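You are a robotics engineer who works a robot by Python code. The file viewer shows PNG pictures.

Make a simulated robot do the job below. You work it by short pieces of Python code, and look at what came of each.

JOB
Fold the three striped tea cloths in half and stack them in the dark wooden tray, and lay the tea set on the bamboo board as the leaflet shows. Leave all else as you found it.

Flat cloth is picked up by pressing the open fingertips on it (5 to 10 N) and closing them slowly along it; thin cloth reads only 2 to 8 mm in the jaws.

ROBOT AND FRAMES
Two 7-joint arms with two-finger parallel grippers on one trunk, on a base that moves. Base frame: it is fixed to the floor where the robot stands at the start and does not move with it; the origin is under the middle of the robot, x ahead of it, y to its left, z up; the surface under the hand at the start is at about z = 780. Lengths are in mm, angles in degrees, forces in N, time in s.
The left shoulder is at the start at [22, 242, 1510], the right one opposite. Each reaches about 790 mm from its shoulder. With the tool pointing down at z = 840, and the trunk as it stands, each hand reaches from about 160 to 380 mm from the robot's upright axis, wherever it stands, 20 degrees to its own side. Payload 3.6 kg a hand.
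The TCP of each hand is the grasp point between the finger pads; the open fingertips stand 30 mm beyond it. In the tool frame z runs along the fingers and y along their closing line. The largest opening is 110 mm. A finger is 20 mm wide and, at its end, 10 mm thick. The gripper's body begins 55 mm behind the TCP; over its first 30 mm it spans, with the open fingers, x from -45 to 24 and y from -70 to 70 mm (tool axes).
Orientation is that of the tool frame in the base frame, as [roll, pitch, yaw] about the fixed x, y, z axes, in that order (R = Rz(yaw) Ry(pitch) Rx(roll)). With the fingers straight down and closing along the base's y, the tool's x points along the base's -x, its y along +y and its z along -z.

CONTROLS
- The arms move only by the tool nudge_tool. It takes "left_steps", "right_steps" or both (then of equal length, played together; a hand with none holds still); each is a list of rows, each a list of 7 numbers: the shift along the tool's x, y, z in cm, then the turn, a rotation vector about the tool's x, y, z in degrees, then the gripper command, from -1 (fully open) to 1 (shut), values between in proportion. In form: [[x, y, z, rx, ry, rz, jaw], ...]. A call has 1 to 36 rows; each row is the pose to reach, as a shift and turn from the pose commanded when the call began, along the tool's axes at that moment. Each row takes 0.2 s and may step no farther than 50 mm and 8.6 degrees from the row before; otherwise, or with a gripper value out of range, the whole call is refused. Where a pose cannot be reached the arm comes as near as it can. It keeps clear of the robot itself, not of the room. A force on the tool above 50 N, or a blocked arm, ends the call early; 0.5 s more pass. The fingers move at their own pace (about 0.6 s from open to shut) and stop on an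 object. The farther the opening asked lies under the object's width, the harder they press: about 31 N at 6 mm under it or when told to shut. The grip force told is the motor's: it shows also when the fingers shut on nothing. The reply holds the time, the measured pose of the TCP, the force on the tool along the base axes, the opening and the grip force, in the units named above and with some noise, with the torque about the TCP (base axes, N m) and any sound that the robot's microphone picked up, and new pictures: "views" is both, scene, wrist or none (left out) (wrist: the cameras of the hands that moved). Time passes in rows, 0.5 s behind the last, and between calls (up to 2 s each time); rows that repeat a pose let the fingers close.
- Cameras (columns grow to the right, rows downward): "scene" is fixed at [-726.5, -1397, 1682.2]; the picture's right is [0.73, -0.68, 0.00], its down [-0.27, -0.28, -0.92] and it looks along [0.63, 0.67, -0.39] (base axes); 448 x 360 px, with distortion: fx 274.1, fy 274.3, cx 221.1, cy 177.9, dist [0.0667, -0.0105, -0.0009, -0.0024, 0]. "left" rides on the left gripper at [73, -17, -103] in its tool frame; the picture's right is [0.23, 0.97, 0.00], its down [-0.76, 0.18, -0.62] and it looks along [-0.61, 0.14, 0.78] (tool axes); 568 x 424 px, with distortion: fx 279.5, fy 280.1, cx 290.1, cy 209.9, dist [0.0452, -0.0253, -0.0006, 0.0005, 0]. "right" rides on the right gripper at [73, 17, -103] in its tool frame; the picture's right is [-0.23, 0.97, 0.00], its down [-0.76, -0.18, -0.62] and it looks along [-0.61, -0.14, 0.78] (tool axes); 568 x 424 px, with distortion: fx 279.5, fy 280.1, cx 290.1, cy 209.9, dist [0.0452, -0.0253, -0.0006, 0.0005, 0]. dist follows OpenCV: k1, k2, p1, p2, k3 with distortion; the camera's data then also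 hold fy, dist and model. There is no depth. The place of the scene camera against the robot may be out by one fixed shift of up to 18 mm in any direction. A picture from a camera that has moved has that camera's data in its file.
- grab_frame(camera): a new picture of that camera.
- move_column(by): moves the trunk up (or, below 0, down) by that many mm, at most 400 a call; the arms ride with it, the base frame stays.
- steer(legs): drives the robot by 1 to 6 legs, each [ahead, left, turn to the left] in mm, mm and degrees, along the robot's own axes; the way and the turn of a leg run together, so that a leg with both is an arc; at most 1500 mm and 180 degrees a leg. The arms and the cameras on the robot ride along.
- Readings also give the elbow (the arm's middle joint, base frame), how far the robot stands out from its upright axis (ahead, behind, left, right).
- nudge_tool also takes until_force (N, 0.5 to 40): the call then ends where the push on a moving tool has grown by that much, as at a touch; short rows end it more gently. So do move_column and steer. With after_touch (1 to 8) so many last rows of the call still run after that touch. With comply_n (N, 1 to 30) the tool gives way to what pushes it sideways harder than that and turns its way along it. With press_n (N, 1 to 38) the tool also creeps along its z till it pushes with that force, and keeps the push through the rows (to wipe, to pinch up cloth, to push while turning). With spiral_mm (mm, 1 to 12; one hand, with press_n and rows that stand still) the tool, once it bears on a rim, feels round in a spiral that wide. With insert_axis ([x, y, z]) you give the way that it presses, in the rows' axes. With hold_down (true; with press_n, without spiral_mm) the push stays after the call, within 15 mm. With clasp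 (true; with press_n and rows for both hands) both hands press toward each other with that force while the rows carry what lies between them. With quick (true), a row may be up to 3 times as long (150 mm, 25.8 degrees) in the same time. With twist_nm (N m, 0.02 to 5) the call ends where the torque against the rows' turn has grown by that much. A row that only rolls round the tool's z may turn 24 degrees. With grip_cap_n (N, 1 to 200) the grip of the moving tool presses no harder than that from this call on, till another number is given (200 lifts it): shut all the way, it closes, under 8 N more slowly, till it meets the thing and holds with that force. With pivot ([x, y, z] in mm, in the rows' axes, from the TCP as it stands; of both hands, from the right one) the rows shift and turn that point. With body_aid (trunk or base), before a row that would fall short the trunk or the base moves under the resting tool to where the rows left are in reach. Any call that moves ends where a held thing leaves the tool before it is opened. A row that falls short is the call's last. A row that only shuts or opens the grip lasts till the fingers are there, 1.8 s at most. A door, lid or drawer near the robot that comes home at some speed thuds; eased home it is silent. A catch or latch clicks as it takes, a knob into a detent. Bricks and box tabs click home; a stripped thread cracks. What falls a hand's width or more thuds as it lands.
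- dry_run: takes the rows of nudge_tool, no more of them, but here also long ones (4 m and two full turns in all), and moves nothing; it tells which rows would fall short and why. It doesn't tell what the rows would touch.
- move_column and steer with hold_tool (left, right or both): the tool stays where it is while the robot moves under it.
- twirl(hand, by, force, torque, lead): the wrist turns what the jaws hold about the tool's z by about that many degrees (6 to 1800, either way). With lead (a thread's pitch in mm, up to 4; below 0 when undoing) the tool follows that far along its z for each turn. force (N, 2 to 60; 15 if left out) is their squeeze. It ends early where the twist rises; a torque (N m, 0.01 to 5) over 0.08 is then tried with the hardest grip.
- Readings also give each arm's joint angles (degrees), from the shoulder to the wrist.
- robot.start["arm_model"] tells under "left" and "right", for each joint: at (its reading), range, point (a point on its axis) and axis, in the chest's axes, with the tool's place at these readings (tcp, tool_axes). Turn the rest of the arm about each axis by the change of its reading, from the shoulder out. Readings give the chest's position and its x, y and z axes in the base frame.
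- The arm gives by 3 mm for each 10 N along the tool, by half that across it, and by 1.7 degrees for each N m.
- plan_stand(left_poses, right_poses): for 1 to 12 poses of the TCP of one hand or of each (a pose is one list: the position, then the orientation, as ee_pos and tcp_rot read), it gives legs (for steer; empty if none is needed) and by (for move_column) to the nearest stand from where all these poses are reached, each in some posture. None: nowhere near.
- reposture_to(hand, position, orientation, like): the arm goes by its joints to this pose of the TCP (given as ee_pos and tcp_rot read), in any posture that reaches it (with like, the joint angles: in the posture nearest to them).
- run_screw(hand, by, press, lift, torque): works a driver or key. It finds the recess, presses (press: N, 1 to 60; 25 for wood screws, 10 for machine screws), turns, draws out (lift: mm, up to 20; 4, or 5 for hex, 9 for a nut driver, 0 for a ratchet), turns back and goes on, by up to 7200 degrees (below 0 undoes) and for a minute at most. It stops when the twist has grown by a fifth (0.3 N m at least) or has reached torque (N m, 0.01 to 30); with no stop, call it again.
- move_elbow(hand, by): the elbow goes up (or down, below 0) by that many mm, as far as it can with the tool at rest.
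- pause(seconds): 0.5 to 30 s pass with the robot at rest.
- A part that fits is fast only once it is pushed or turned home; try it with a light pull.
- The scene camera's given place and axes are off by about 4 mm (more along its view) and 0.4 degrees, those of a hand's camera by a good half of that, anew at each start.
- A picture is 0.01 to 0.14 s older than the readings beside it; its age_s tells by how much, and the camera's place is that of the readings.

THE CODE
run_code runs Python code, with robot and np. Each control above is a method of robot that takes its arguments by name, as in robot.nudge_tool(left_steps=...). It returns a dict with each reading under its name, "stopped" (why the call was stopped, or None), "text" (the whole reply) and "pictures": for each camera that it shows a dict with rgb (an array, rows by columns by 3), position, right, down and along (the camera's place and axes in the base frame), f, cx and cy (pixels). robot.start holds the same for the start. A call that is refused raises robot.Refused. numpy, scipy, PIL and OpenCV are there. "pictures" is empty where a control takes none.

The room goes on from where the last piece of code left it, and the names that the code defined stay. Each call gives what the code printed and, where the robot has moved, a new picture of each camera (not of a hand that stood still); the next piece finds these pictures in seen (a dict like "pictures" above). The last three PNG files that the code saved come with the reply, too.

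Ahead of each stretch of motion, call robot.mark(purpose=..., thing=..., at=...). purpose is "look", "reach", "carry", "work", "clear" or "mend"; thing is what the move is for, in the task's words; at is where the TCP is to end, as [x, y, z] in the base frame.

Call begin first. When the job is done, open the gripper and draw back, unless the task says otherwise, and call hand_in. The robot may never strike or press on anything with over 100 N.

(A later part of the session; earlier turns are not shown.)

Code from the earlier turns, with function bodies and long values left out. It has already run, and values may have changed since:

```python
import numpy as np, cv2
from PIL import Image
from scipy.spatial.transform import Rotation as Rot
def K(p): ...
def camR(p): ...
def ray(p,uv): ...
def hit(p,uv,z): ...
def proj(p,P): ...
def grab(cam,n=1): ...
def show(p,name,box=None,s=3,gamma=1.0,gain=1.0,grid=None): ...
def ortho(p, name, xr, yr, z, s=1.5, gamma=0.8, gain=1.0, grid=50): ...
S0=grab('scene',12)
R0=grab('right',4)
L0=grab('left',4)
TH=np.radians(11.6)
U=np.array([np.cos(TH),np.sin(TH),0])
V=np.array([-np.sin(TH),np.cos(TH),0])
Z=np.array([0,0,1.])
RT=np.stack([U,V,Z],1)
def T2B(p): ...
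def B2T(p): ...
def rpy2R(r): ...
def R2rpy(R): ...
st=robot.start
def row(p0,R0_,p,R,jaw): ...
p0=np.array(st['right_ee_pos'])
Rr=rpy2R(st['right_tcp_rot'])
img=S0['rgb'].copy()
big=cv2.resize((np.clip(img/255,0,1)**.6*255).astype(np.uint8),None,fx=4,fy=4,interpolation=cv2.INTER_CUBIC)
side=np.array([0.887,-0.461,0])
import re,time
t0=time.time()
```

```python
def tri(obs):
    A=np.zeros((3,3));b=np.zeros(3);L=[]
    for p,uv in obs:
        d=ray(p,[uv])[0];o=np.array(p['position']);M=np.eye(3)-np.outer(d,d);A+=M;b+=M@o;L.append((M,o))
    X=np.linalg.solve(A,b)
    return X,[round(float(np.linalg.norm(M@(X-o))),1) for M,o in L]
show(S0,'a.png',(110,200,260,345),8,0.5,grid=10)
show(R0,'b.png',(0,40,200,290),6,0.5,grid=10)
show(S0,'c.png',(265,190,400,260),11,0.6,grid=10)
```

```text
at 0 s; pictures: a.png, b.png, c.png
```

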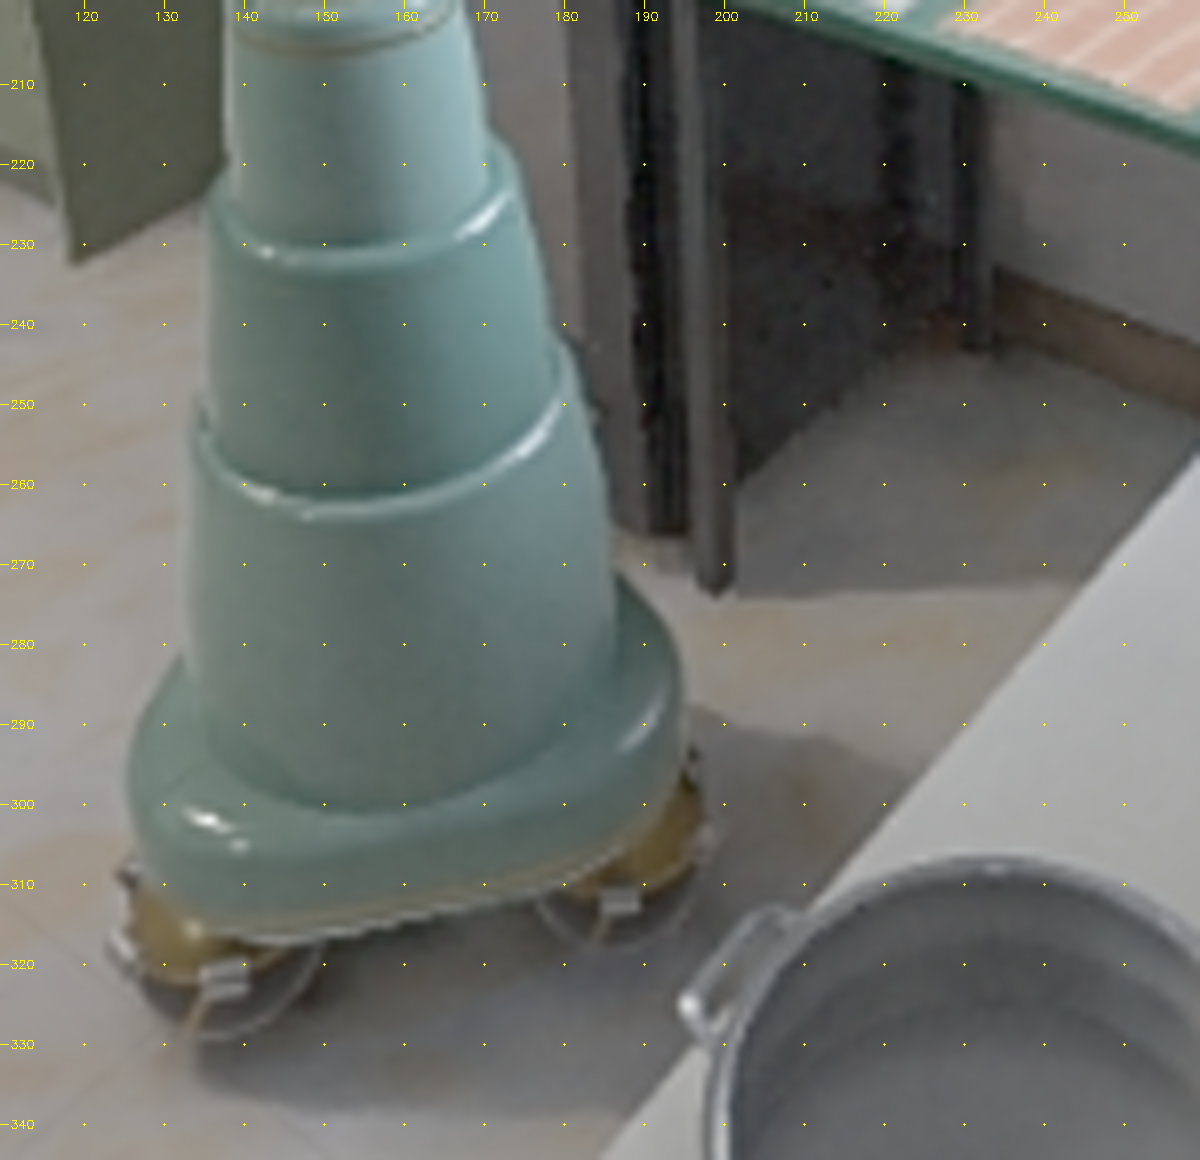

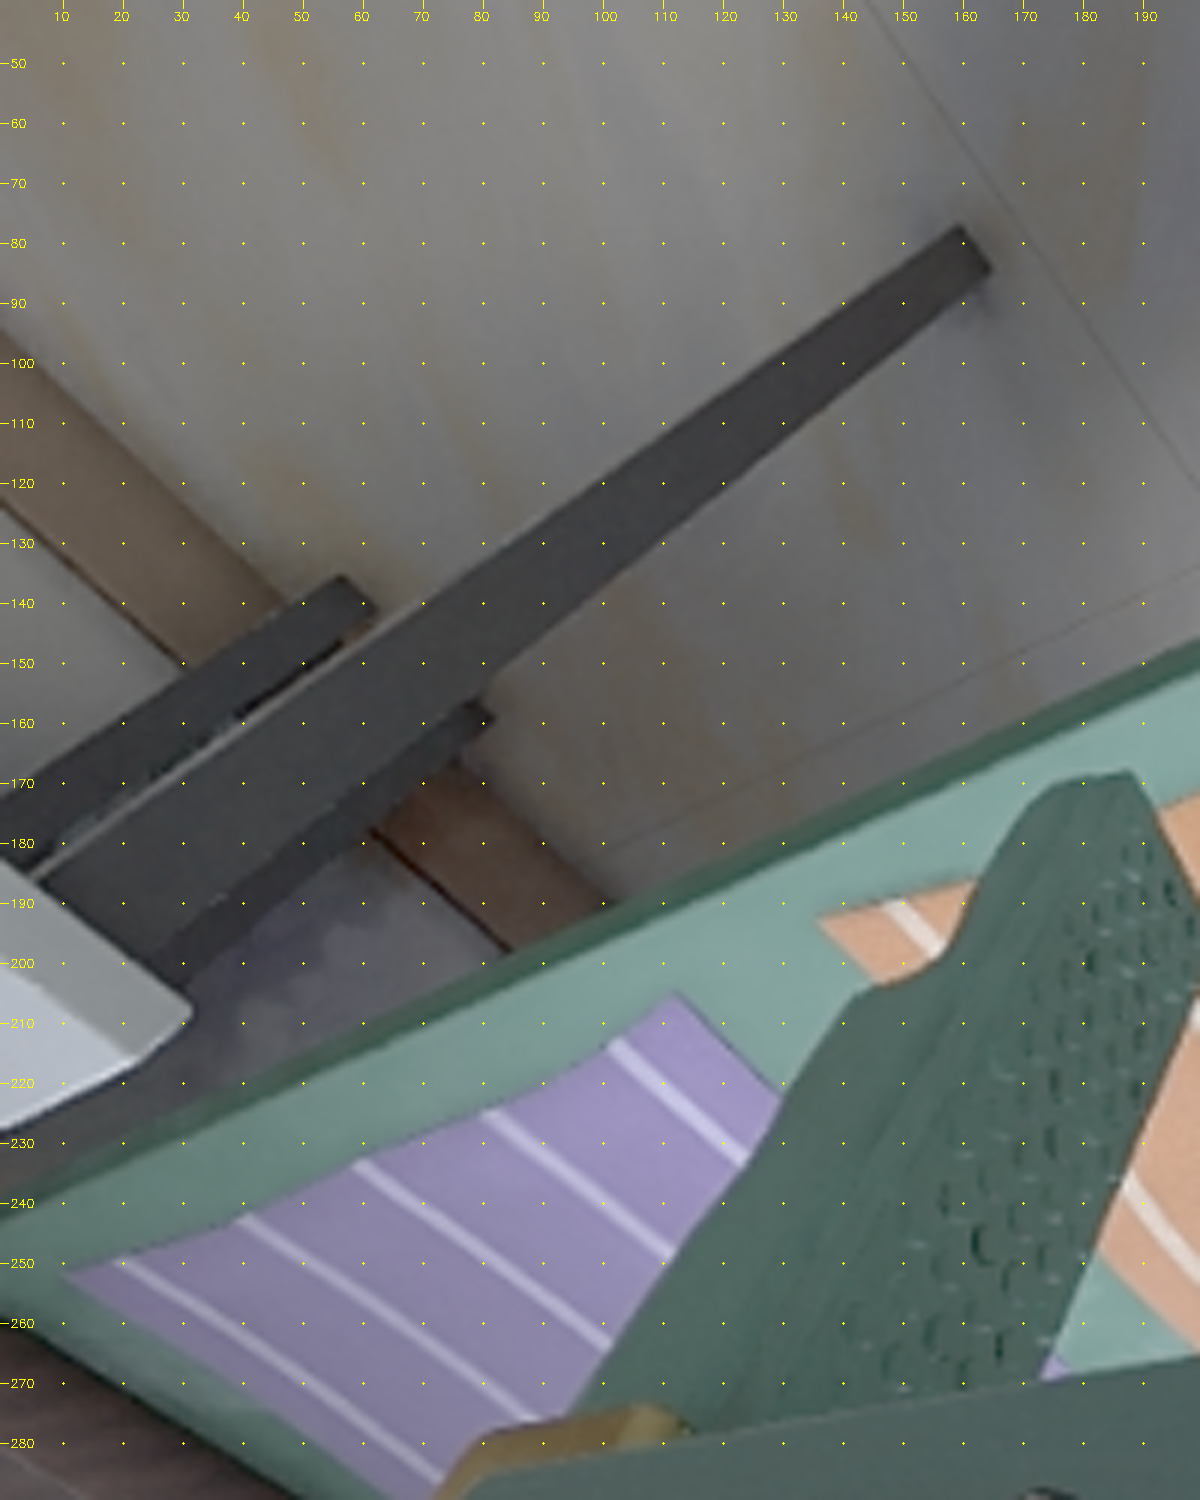

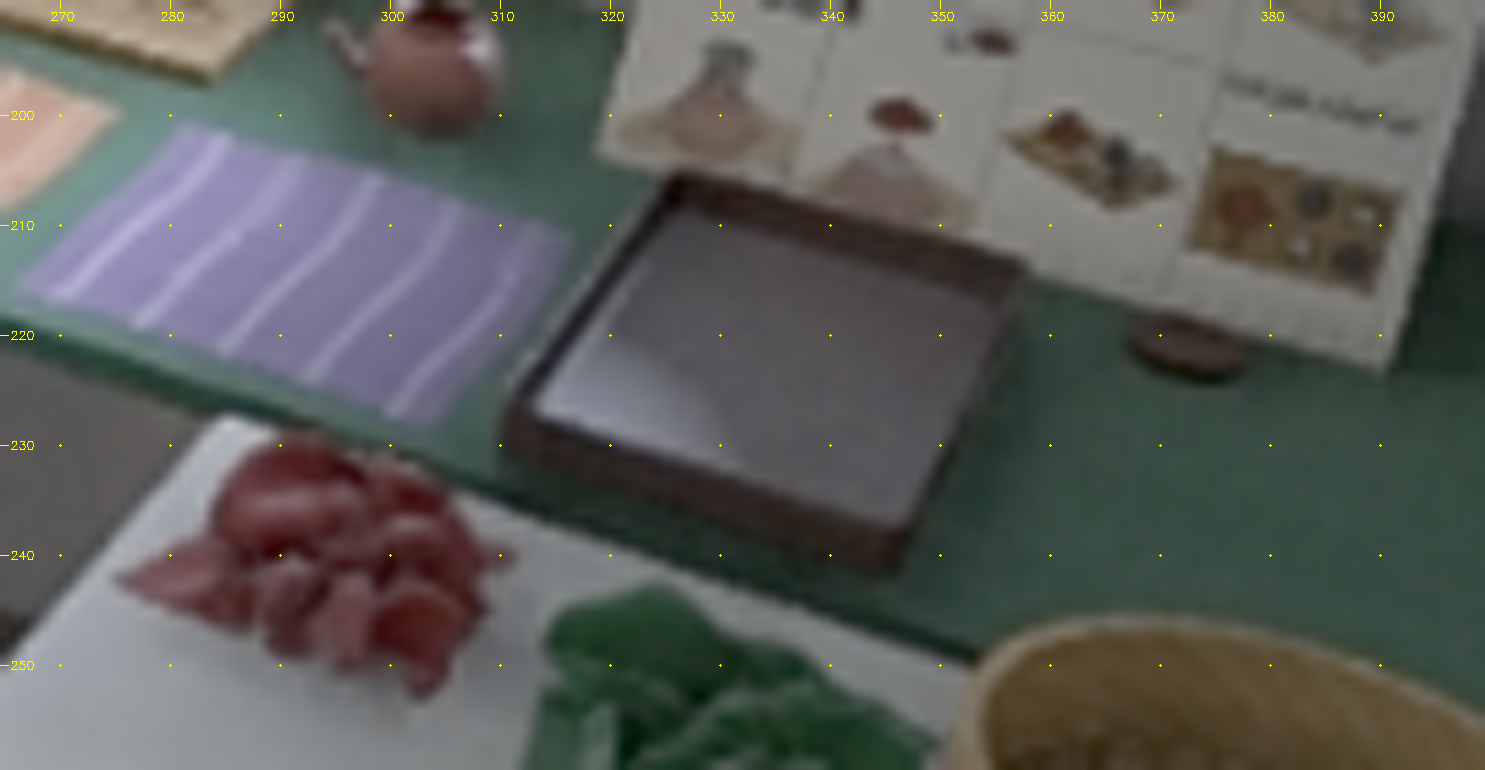

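```python
print('white leg',B2T(hit(R0,[(159.5,77),(164.5,84)],0)))
print('green leg',B2T(hit(S0,[(199,274)],0)))
X,e=tri([(R0,(23,216)),(S0,(284.5,227.3))]);print('white corner',B2T(X),e)
print('white edge',B2T(hit(S0,[(284.5,227.3),(259,257),(212,311),(185,343)],X[2])))
print('wheel',hit(S0,[(136,329),(186,318),(123,316),(198,304)],20))
for z in (810,815,820):
    print('tray rim',z,B2T(hit(S0,[(310.3,226),(346.8,237.8),(358.3,213.6),(326,204.8)],z)))
print('tray bottom',B2T(hit(S0,[(309.8,231.3),(345.7,242.5)],780)))
print('tray floor far',B2T(hit(S0,[(325.5,208.7),(355.5,217.5)],786)))
print('leaflet',B2T(hit(S0,[(318.7,203.5),(390.7,223)],780)))
print('coaster',B2T(hit(S0,[(372.5,220.5)],788)))
print('cloth corner compare',B2T(hit(S0,[(265.8,216),(303.5,228.8),(316.6,211),(281,200.7)],782)),B2T(hit(R0,[(112,204.7),(9.5,252)],782)))
show(S0,'a.png',(130,130,240,215),12,0.55,grid=10)
show(L0,'b.png',None,2,0.6,grid=20)
```

```text
white leg [[ 327.  -751.5    0. ]
 [ 353.8 -751.1    0. ]]
green leg [[424.   11.6   0. ]]
white corner [ 365.3 -724.7  776.5] [0.5, 0.5]
white edge [[ 364.5 -724.7  776.5]
 [  36.8 -728.5  776.5]
 [-356.3 -729.2  776.5]
 [-513.7 -731.   776.5]]
wheel [[-224.6  -29.6   20. ]
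 [  65.3 -193.4   20. ]
 [-242.4  127.8   20. ]
 [ 200.2 -158.1   20. ]]
tray rim 810 [[  413.6  -857.8   810. ]
 [  413.8 -1052.5   810. ]
 [  725.3 -1049.9   810. ]
 [  726.2  -856.6   810. ]]
tray rim 815 [[  405.5  -859.9   815. ]
 [  405.8 -1053.5   815. ]
 [  715.5 -1050.9   815. ]
 [  716.3  -858.7   815. ]]
tray rim 820 [[  397.5  -862.    820. ]
 [  397.7 -1054.5   820. ]
 [  705.6 -1051.9   820. ]
 [  706.5  -860.7   820. ]]
tray bottom [[  405.2  -861.3   780. ]
 [  413.2 -1051.9   780. ]]
tray floor far [[  716.6  -859.5   786. ]
 [  710.9 -1041.    786. ]]
leaflet [[  775.4  -798.    780. ]
 [  776.3 -1220.7   780. ]]
coaster [[  729.1 -1130.6   788. ]]
cloth corner compare [[ 408.8 -579.3  782. ]
 [ 406.1 -823.9  782. ]
 [ 659.4 -820.   782. ]
 [ 659.8 -571.5  782. ]] [[ 406.8 -570.5  782. ]
 [ 410.5 -819.5  782. ]]
at 0 s; pictures: a.png, b.png
```

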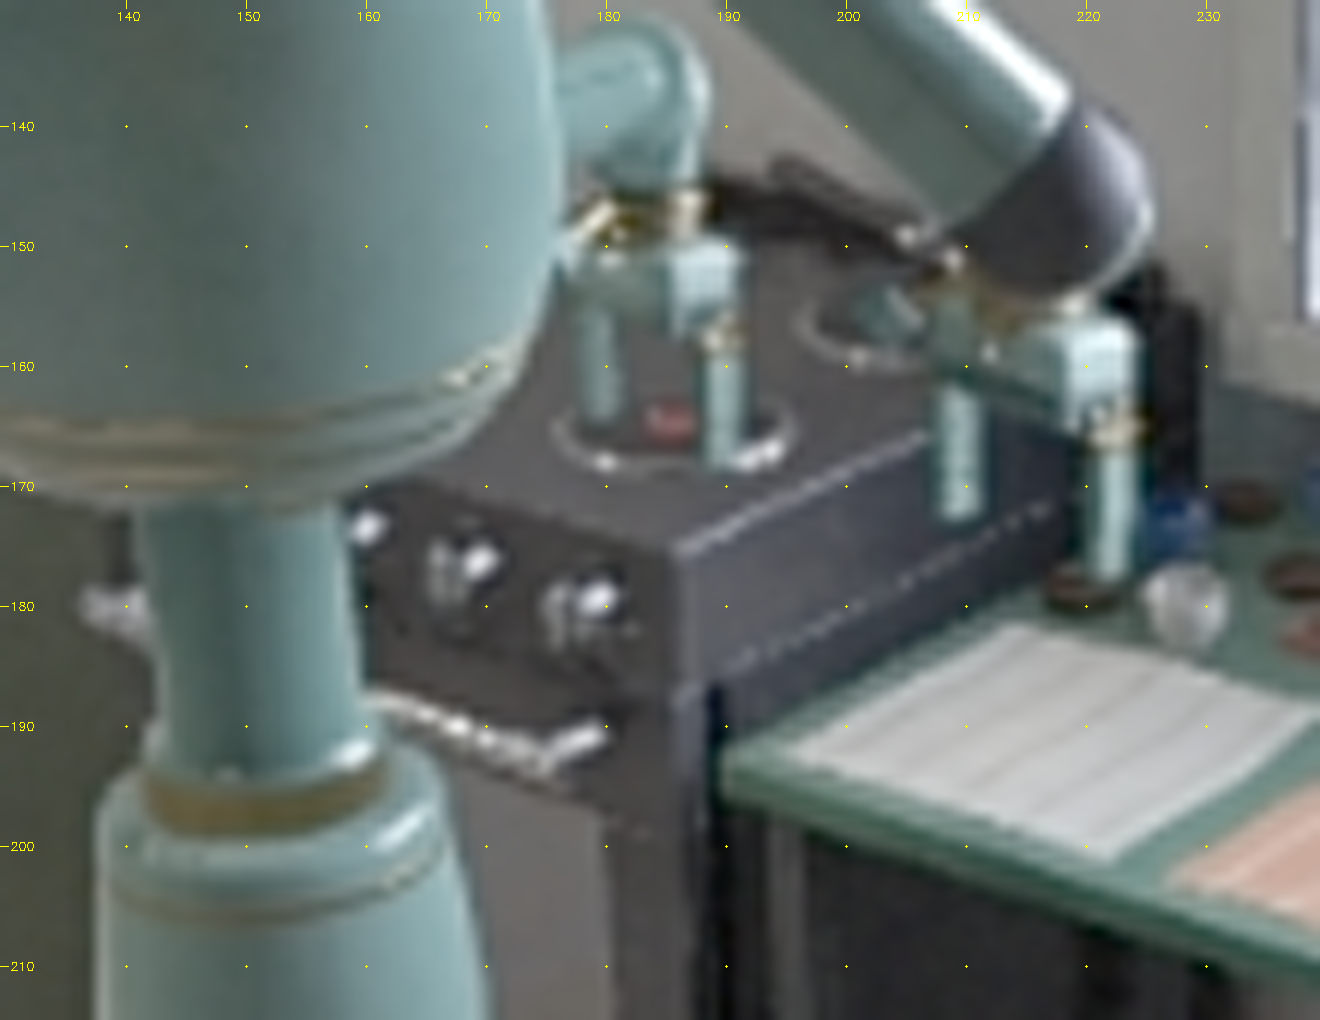

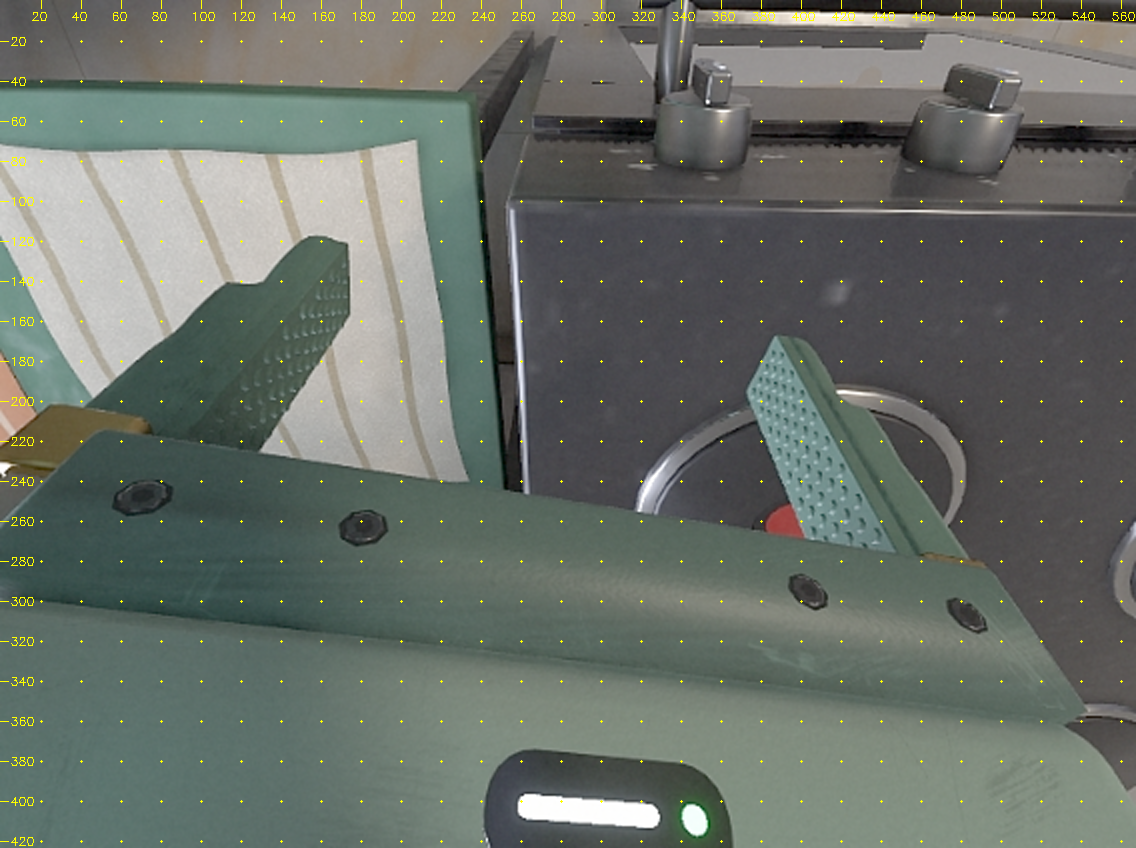

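```python
X,e=tri([(L0,(255,101)),(S0,(186,175.5))]);print('oven corner',B2T(X),e)
X,e=tri([(L0,(207.5,69.5)),(R0,(532,15)),(S0,(195.5,191.5))]);print('cloth corner',B2T(X),e)
AM=robot.start['arm_model']
def fk(side,q):
    m=AM[side];R=np.eye(3);t=np.zeros(3);pts=[];axs=[]
    for i in range(7):
        a=np.array(m['axis'][i]);a=a/np.linalg.norm(a);p=np.array(m['point'][i])
        pts.append(R@p+t);axs.append(R@a)
        Ri=Rot.from_rotvec(a*np.radians(q[i]-m['at'][i])).as_matrix()
        t=t+R@(p-Ri@p);R=R@Ri
    return R@np.array(m['tcp'])+t,R@np.array(m['tool_axes']).T,np.array(pts),np.array(axs)
from scipy.optimize import least_squares
def chestT(u,v,h,by):
    # rough model of the chest in table coordinates
    d=-by; fw=max(0,0.42*(d-190)); pit=np.degrees(np.arcsin(fw/500))
    Rz=Rot.from_euler('z',h,degrees=True).as_matrix()
    return np.array([u,v,1510+by])+Rz@np.array([fw+6,0,0]),Rz@Rot.from_euler('y',pit,degrees=True).as_matrix()
def iks(side,ch,P,R,n=12,seed=0,q0=None):
    c,C=ch;Pc=C.T@(np.array(P)-c);Rc=C.T@R
    rg=np.array(AM[side]['range']);rng=np.random.default_rng(seed);out=[]
    def f(q):
        p,Rq,_,_=fk(side,q);return np.r_[p-Pc,Rot.from_matrix(Rq.T@Rc).as_rotvec()*200]
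    for i in range(n):
        qq=np.clip((np.array(AM[side]['at']) if q0 is None else np.array(q0))+rng.normal(0,30,7)*(i>0),rg[:,0]+3,rg[:,1]-3)
        s=least_squares(f,qq,bounds=(rg[:,0]+2,rg[:,1]-2),max_nfev=40)
        out.append((np.linalg.norm(s.fun),s.x,C@fk(side,s.x)[2][3]+c))
    return out
def Rdown(yaw=0,tilt=0,tdir=0):
    # table frame: yaw 0 = camera on the near side; the fingers lean by tilt toward the compass direction tdir
    R=Rot.from_euler('z',yaw,degrees=True).as_matrix()@np.diag([-1.,1,-1])
    d=np.array([np.cos(np.radians(tdir)),np.sin(np.radians(tdir)),0])
    return Rot.from_rotvec(np.cross(-Z,d)*np.radians(tilt)).as_matrix()@R
def chk(name,side,ch,P,R,n=6):
    o=iks(side,ch,P,R,n);g=[x for x in o if x[0]<1]
    if not g: print(name,side,'NO',round(min(x[0] for x in o),1));return
    print(name,side,len(g),'q',g[0][1].round(0),'elbow',g[0][2].round(0),'elbow z',round(min(x[2][2] for x in g)),round(max(x[2][2] for x in g)))
ch=chestT(80,-220,0,-300)
chk('white','left',ch,[632,-109,810],Rdown());chk('white','right',ch,[442,-109,810],Rdown())
ch=chestT(210,-515,-62,-300)
for nm,v,z in (('trayfar',-1017,930),('traynear',-893,820),('purple',-697,810)):
    chk(nm,'left',ch,[655,v,z],Rdown());chk(nm,'right',ch,[465,v,z],Rdown())
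```

```text
oven corner [391.5  73.6 911.5] [0.9, 0.9]
cloth corner [404.2  10.2 792. ] [3.5, 4.9, 8.2]
white left 4 q [  41.   -8.  -13.   64.   45. -125.   60.] elbow [354. -30. 975.] elbow z 975 980
white right 3 q [  50.   -8.  -79.   78.   82. -117.  119.] elbow [ 371. -390.  997.] elbow z 956 1045
trayfar left 2 q [ 86.   7. -89.  32. 115. -99. 117.] elbow [ 610. -734. 1160.] elbow z 1115 1160
trayfar right 4 q [  80.    3.  -81.   59.  108. -108.   28.] elbow [ 182. -955. 1132.] elbow z 1040 1132
traynear left 6 q [  40.  -19.   23.   75.   16. -127.   91.] elbow [ 465. -677.  978.] elbow z 957 978
traynear right 4 q [  49.   -4.  -62.   73.   78. -121.   40.] elbow [ 177. -867.  994.] elbow z 989 1053
purple left 5 q [   7.   -2.   14.  116.   67. -158.  116.] elbow [ 472. -497.  897.] elbow z 897 922
purple right 1 q [  46.  -12.  -86.   85.   81. -121.   71.] elbow [ 204. -821.  982.] elbow z 982 982
at 0 s; pictures: none, as the robot has not moved
```

```python
from scipy.interpolate import PchipInterpolator
ST=dict(robot.start)
def upd(r,quiet=False):
    global ST
    ST.update({k:v for k,v in r.items() if k!='pictures'})
    if not quiet: rep(r)
    return r
def pose(side):
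    return B2T(ST[side+'_ee_pos']),RT.T@rpy2R(ST[side+'_tcp_rot'])
def base():
    x,y,h=ST['robot x, y, heading'];p=B2T([x,y,0]);return np.array([p[0],p[1],h-np.degrees(TH)])
def rep(r):
    print('t',r.get('clock'),'stopped',r.get('stopped'),'base',base(),'chest',B2T(ST['chest position']),'pitch',round(np.degrees(np.arcsin(-ST['chest axes'][0][2])),1))
    for s in ('left','right'):
        P,R=pose(s)
        print(' ',s,P,'z-axis',(R[:,2]*100).round(0),'yaw',round(np.degrees(np.arctan2(-R[1,0],-R[0,0])),1),'open',ST[s+'_opening'],'grip',ST[s+'_grip_force'],'F',B2T(ST[s+'_ft_force']),'elbow',B2T(ST[s+'_elbow']).round(0),'q',np.round(ST[s+'_joint angles']))
    known=set(robot.start.keys())
    ex={k:v for k,v in r.items() if k not in known}
    if ex: print('  extra',ex)
    tl=[l for l in r.get('text','').split('\n') if l.split(':')[0] not in r]
    if tl: print('  text',tl)
def leg(u,v,h,fr=None):
    b=base() if fr is None else np.array(fr,float);a=np.radians(b[2]);th=np.radians(h-b[2])
    d=np.array([[np.cos(a),np.sin(a)],[-np.sin(a),np.cos(a)]])@(np.array([u,v])-b[:2])
    if abs(th)>1e-4:
        M=np.array([[np.sin(th),-(1-np.cos(th))],[1-np.cos(th),np.sin(th)]])/th;d=np.linalg.solve(M,d)
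    return [float(d[0]),float(d[1]),float(h-b[2])]
def J(o): return float(np.clip(1-o/55,-1,1))
JAW={'left':110.,'right':110.}
def mkrows(way,step=40,rstep=7.5,nmin=1,ease=True,slow_end=None):
    # way: {side:[(P,R,opening),...]} in the table frame, same count for both hands
    sides=list(way);n=len(way[sides[0]]);D={}
    seg=np.full(n,1e-3)
    for s in sides:
        P0,R0_=pose(s);Ps=[P0];rv=[np.zeros(3)];js=[JAW[s]];Rp=R0_
        for i,(P,R,o) in enumerate(way[s]):
            P=Ps[-1] if P is None else np.array(P,float);R=Rp if R is None else R;o=js[-1] if o is None else o
            ang=np.degrees(Rot.from_matrix(Rp.T@R).magnitude())
            seg[i]=max(seg[i],np.linalg.norm(P-Ps[-1])/step,ang/rstep,abs(o-js[-1])/40)
            Ps.append(P);rv.append(Rot.from_matrix(R0_.T@R).as_rotvec(degrees=True));js.append(o);Rp=R
        D[s]=(P0,R0_,np.array(Ps),np.array(rv),np.array(js,float))
    t=np.r_[0,np.cumsum(seg)]
    N=max(nmin,int(np.ceil(t[-1]*(1.15 if ease else 1))))
    while True:
        x=np.arange(1,N+1)/N
        if ease: x=0.55*x+0.45*(3*x*x-2*x**3)
        tt=x*t[-1];out={};ok=True
        for s in sides:
            P0,R0_,Ps,rv,js=D[s]
            P=PchipInterpolator(t,Ps)(tt);r=PchipInterpolator(t,rv)(tt);j=np.interp(tt,t,js)
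            sh=(P-P0)@R0_/10
            rows=np.c_[sh,r,[J(o) for o in j]]
            dp=np.linalg.norm(np.diff(np.r_[np.zeros((1,3)),sh],axis=0),axis=1).max()*10
            Rs=Rot.from_rotvec(np.r_[np.zeros((1,3)),r],degrees=True);dr=np.degrees((Rs[:-1].inv()*Rs[1:]).magnitude()).max()
            if dp>49 or dr>8.4: ok=False
            out[s+'_steps']=rows.tolist()
        if ok: break
        N+=1
    return out,{s:D[s][4][-1] for s in sides}
def go(left=None,right=None,dry=False,step=40,rstep=7.5,nmin=1,ease=True,hold=0,check=True,**kw):
    way={s:w for s,w in (('left',left),('right',right)) if w is not None}
    rows,js=mkrows(way,step,rstep,nmin,ease)
    for k in rows: rows[k]=rows[k]+[rows[k][-1]]*hold
    if dry or check:
        t=robot.dry_run(**rows)['text']
        if dry or 'short' in t:
            print('DRY',len(list(rows.values())[0]),'rows:',t)
            if dry: return
            raise RuntimeError('would fall short')
    r=robot.nudge_tool(**rows,**kw);JAW.update(js)
    return upd(r)
def mark(purpose,thing,at): robot.mark(purpose=purpose,thing=thing,at=[float(x) for x in T2B(at)])
def gT(cam,n=3):
    p=grab(cam,n)
    for k in ('position','right','down','along'): p[k]=B2T(p[k])
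    return p
def toT(p):
    p=dict(p)
    for k in ('position','right','down','along'): p[k]=B2T(p[k])
    return p
mark('reach','white striped tea cloth',[630,-110,810])
r=upd(robot.steer(legs=[leg(80,-220,0)]))
L1=gT('left');R1=gT('right');S1=gT('scene',6)
ortho(L1,'a.png',(350,800),(-450,150),785,2,0.7)
ortho(R1,'b.png',(350,800),(-1000,0),785,1.5,0.7)
```

```text
t 2.5 stopped None base [  90.3 -213.5    0.7] chest [  87.6 -212.3 1510.7] pitch 0.2
  left [ 460.6  -33.6 1005. ] z-axis [   1.    0. -100.] yaw 0.9 open 109.9 grip 0.0 F [-0.1  0.2  0. ] elbow [ 175.   13. 1205.] q [   8.   -2.  -10.   86.   37. -115.   48.]
  right [ 467.8 -368.2 1037.9] z-axis [   1.    1. -100.] yaw 0.7 open 109.9 grip 0.0 F [-0.1  0.2  0.2] elbow [ 286. -589. 1287.] q [ 36.  30. -67.  91.  75. -98.  84.]
at 2 s; pictures: scene, right, left, a.png, b.png
```

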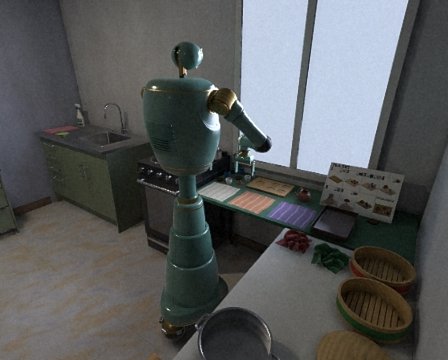

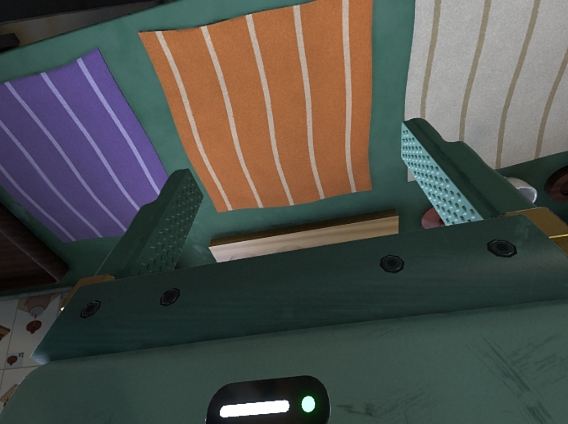

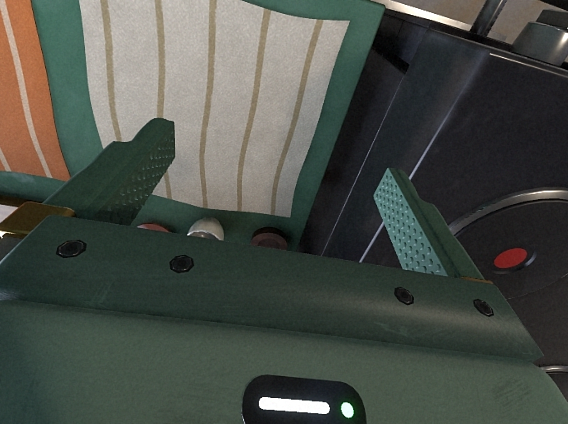

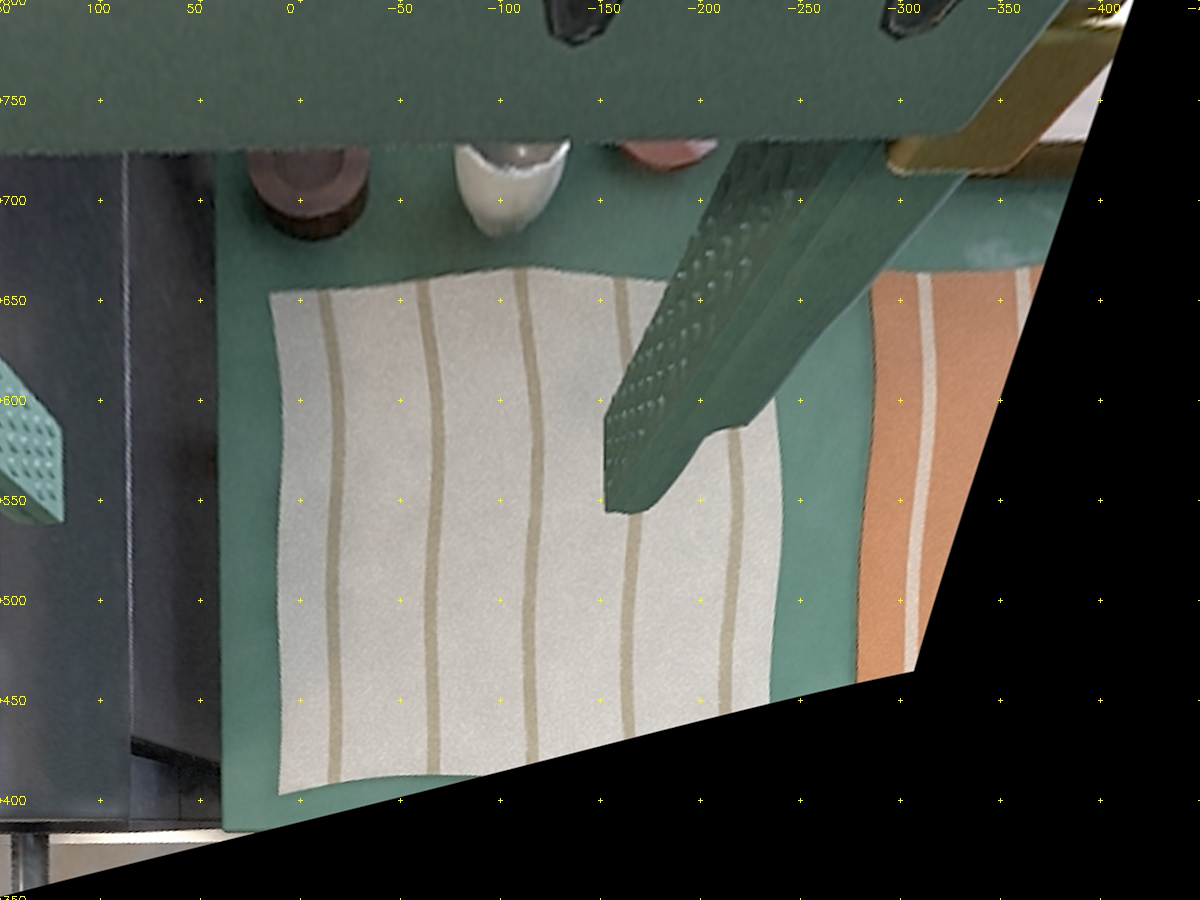

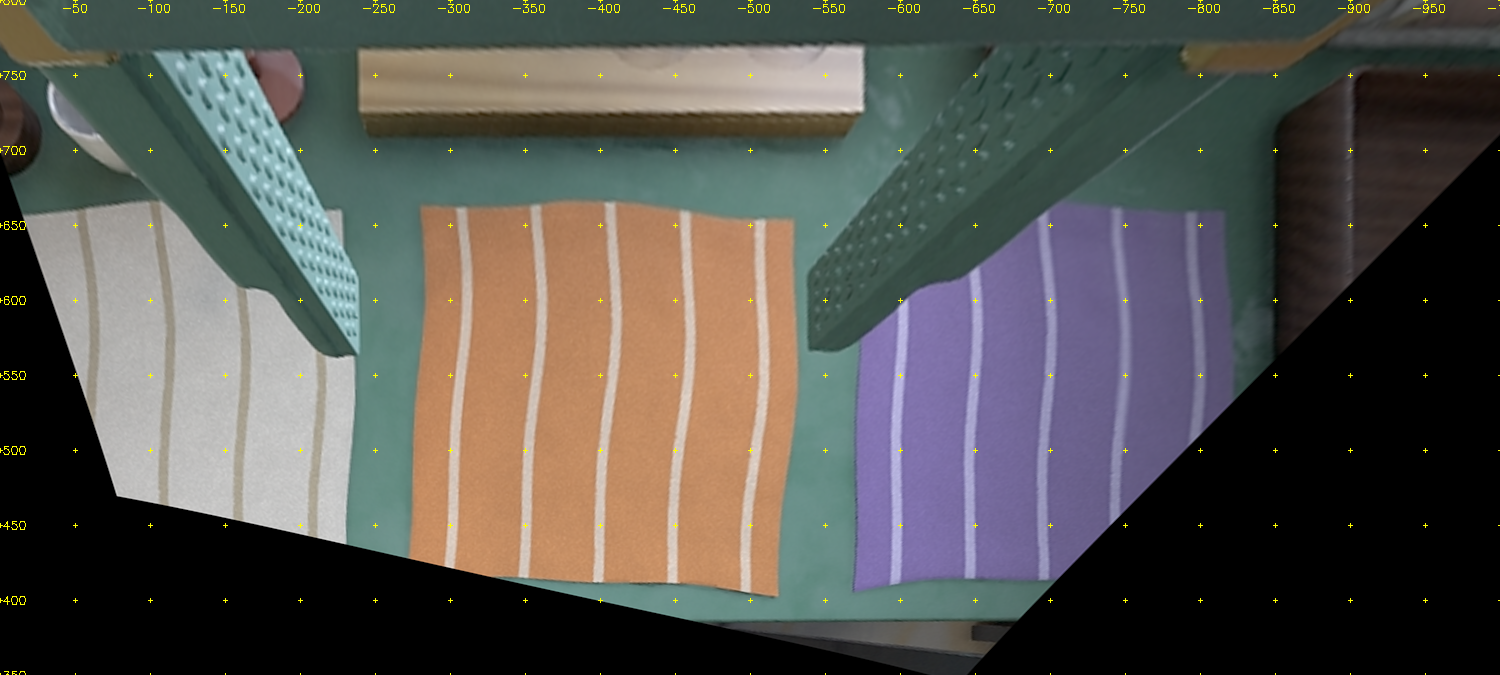

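```python
r=upd(robot.move_column(by=-300,hold_tool='both'))
print(r['text'])
```

```text
t 3.6 stopped None base [  90.1 -213.2    0.6] chest [  89.4 -214.3 1484.9] pitch 0.4
  left [ 461.7  -35.  1004.8] z-axis [   1.    0. -100.] yaw 0.9 open 109.9 grip 0.1 F [ 0.1 -0.1  0.1] elbow [ 174.    2. 1180.] q [   8.   -4.   -8.   91.   39. -122.   50.]
  right [ 468.7 -369.6 1037.9] z-axis [   1.    1. -100.] yaw 0.7 open 109.9 grip 0.1 F [ 0.   0.  -0.1] elbow [ 291. -597. 1270.] q [  38.   32.  -66.   96.   78. -103.   88.]
  extra {'left hand out of reach, approached as far as the arm can': 'row 1'}
clock: 3.6
left_ee_pos: [459.3, 58.5, 1004.8]
left_tcp_rot: [179.8, 0.3, -167.5]
left_ft_force: [0.1, -0.1, 0.1]
left_moment: [0.02, 0.01, 0.0]
left_opening: 109.9
left_grip_force: 0.1
left_joint angles: [7.5, -4.0, -7.8, 91.3, 38.9, -122.1, 50.2]
left_elbow: [170.0, 37.1, 1180.1]
left hand out of reach, approached as far as the arm can: row 1
right_ee_pos: [533.4, -267.8, 1037.9]
right_tcp_rot: [179.6, 0.3, -167.7]
right_ft_force: [0.0, 0.0, -0.1]
right_moment: [0.0, 0.01, 0.01]
right_opening: 109.9
right_grip_force: 0.1
right_joint angles: [37.6, 31.9, -66.2, 95.5, 78.5, -102.8, 87.6]
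right_elbow: [405.2, -526.0, 1270.0]
trunk travel left (down, up): [-598.0, 165.0]
robot x, y, heading: [131.1, -190.7, 12.2]
stands out: [430.0, 310.0, 300.0, 460.0]
chest position: [130.7, -191.9, 1484.9]
chest axes: [[0.9776, 0.2104, -0.0075], [-0.2104, 0.9776, 0.0], [0.0073, 0.0015, 1.0]]
at 4 s; pictures: scene
```

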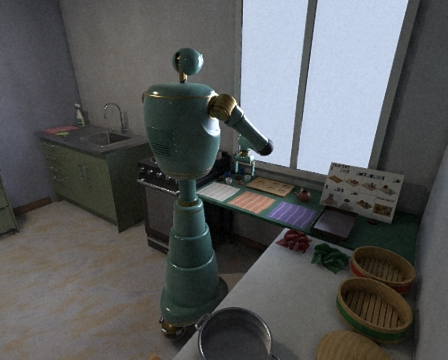

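```python
mark('reach','white striped tea cloth',[632,-114,815])
r=go(left=[([625,-114,1050],Rdown(),40)],right=[([446,-130,1038],Rdown(),40)])
r=upd(robot.move_column(by=-274,hold_tool='both'))
```

```text
t 6.0 stopped None base [  90.1 -213.2    0.6] chest [  89.2 -214.5 1484.8] pitch 0.4
  left [ 624.5 -114.3 1050.5] z-axis [  -0.   -0. -100.] yaw 0.2 open 40.1 grip 0.0 F [-0.2 -0.2  0.3] elbow [ 358.  -21. 1304.] q [  50.   -7.  -28.   35.   47. -100.   52.]
  right [ 445.4 -130.2 1037.6] z-axis [   0.    0. -100.] yaw 0.2 open 40.1 grip 0.1 F [-0.1 -0.1  0.2] elbow [ 322. -390. 1263.] q [  42.   -6.  -74.   67.   72. -106.  102.]
  extra {"left joints allow a turn about the tool's z of": [230.0, 0.0], "right joints allow a turn about the tool's z of": [70.0, -200.0]}
t 6.5 stopped None base [  90.1 -213.2    0.6] chest [  89.4 -214.3 1484.8] pitch 0.4
  left [ 624.7 -114.  1050.3] z-axis [  -0.   -0. -100.] yaw 0.2 open 40.1 grip 0.1 F [-0.3 -0.4  0.1] elbow [ 358.  -21. 1304.] q [  50.   -7.  -28.   35.   47. -100.   52.]
  right [ 445.6 -130.1 1037.7] z-axis [   0.    0. -100.] yaw 0.2 open 40.1 grip 0.1 F [-0.1 -0.2  0.1] elbow [ 322. -391. 1263.] q [  42.   -6.  -74.   67.   72. -106.  102.]
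  extra {'right hand out of reach, approached as far as the arm can': 'row 1'}
at 7 s; pictures: scene, right, left
```

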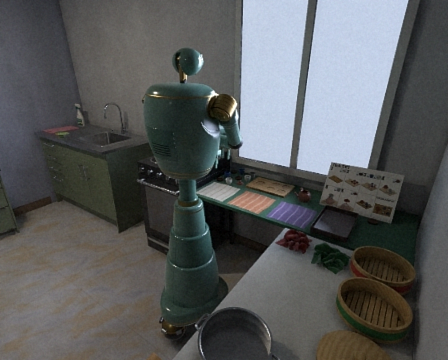

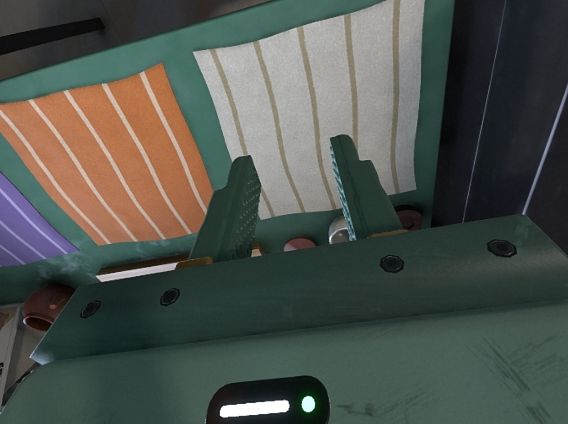

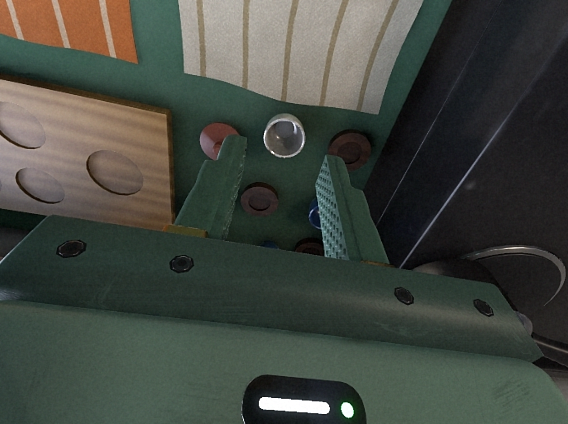

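```python
L2=gT('left',4);R2=gT('right',4)
ortho(L2,'a.png',(530,1000),(-600,100),785,2.2,0.7)
ortho(R2,'b.png',(380,780),(-900,50),785,1.7,0.7)
show(L2,'c.png',(0,60,400,270),4,0.7,grid=20)
```

```text
at 7 s; pictures: a.png, b.png, c.png
```

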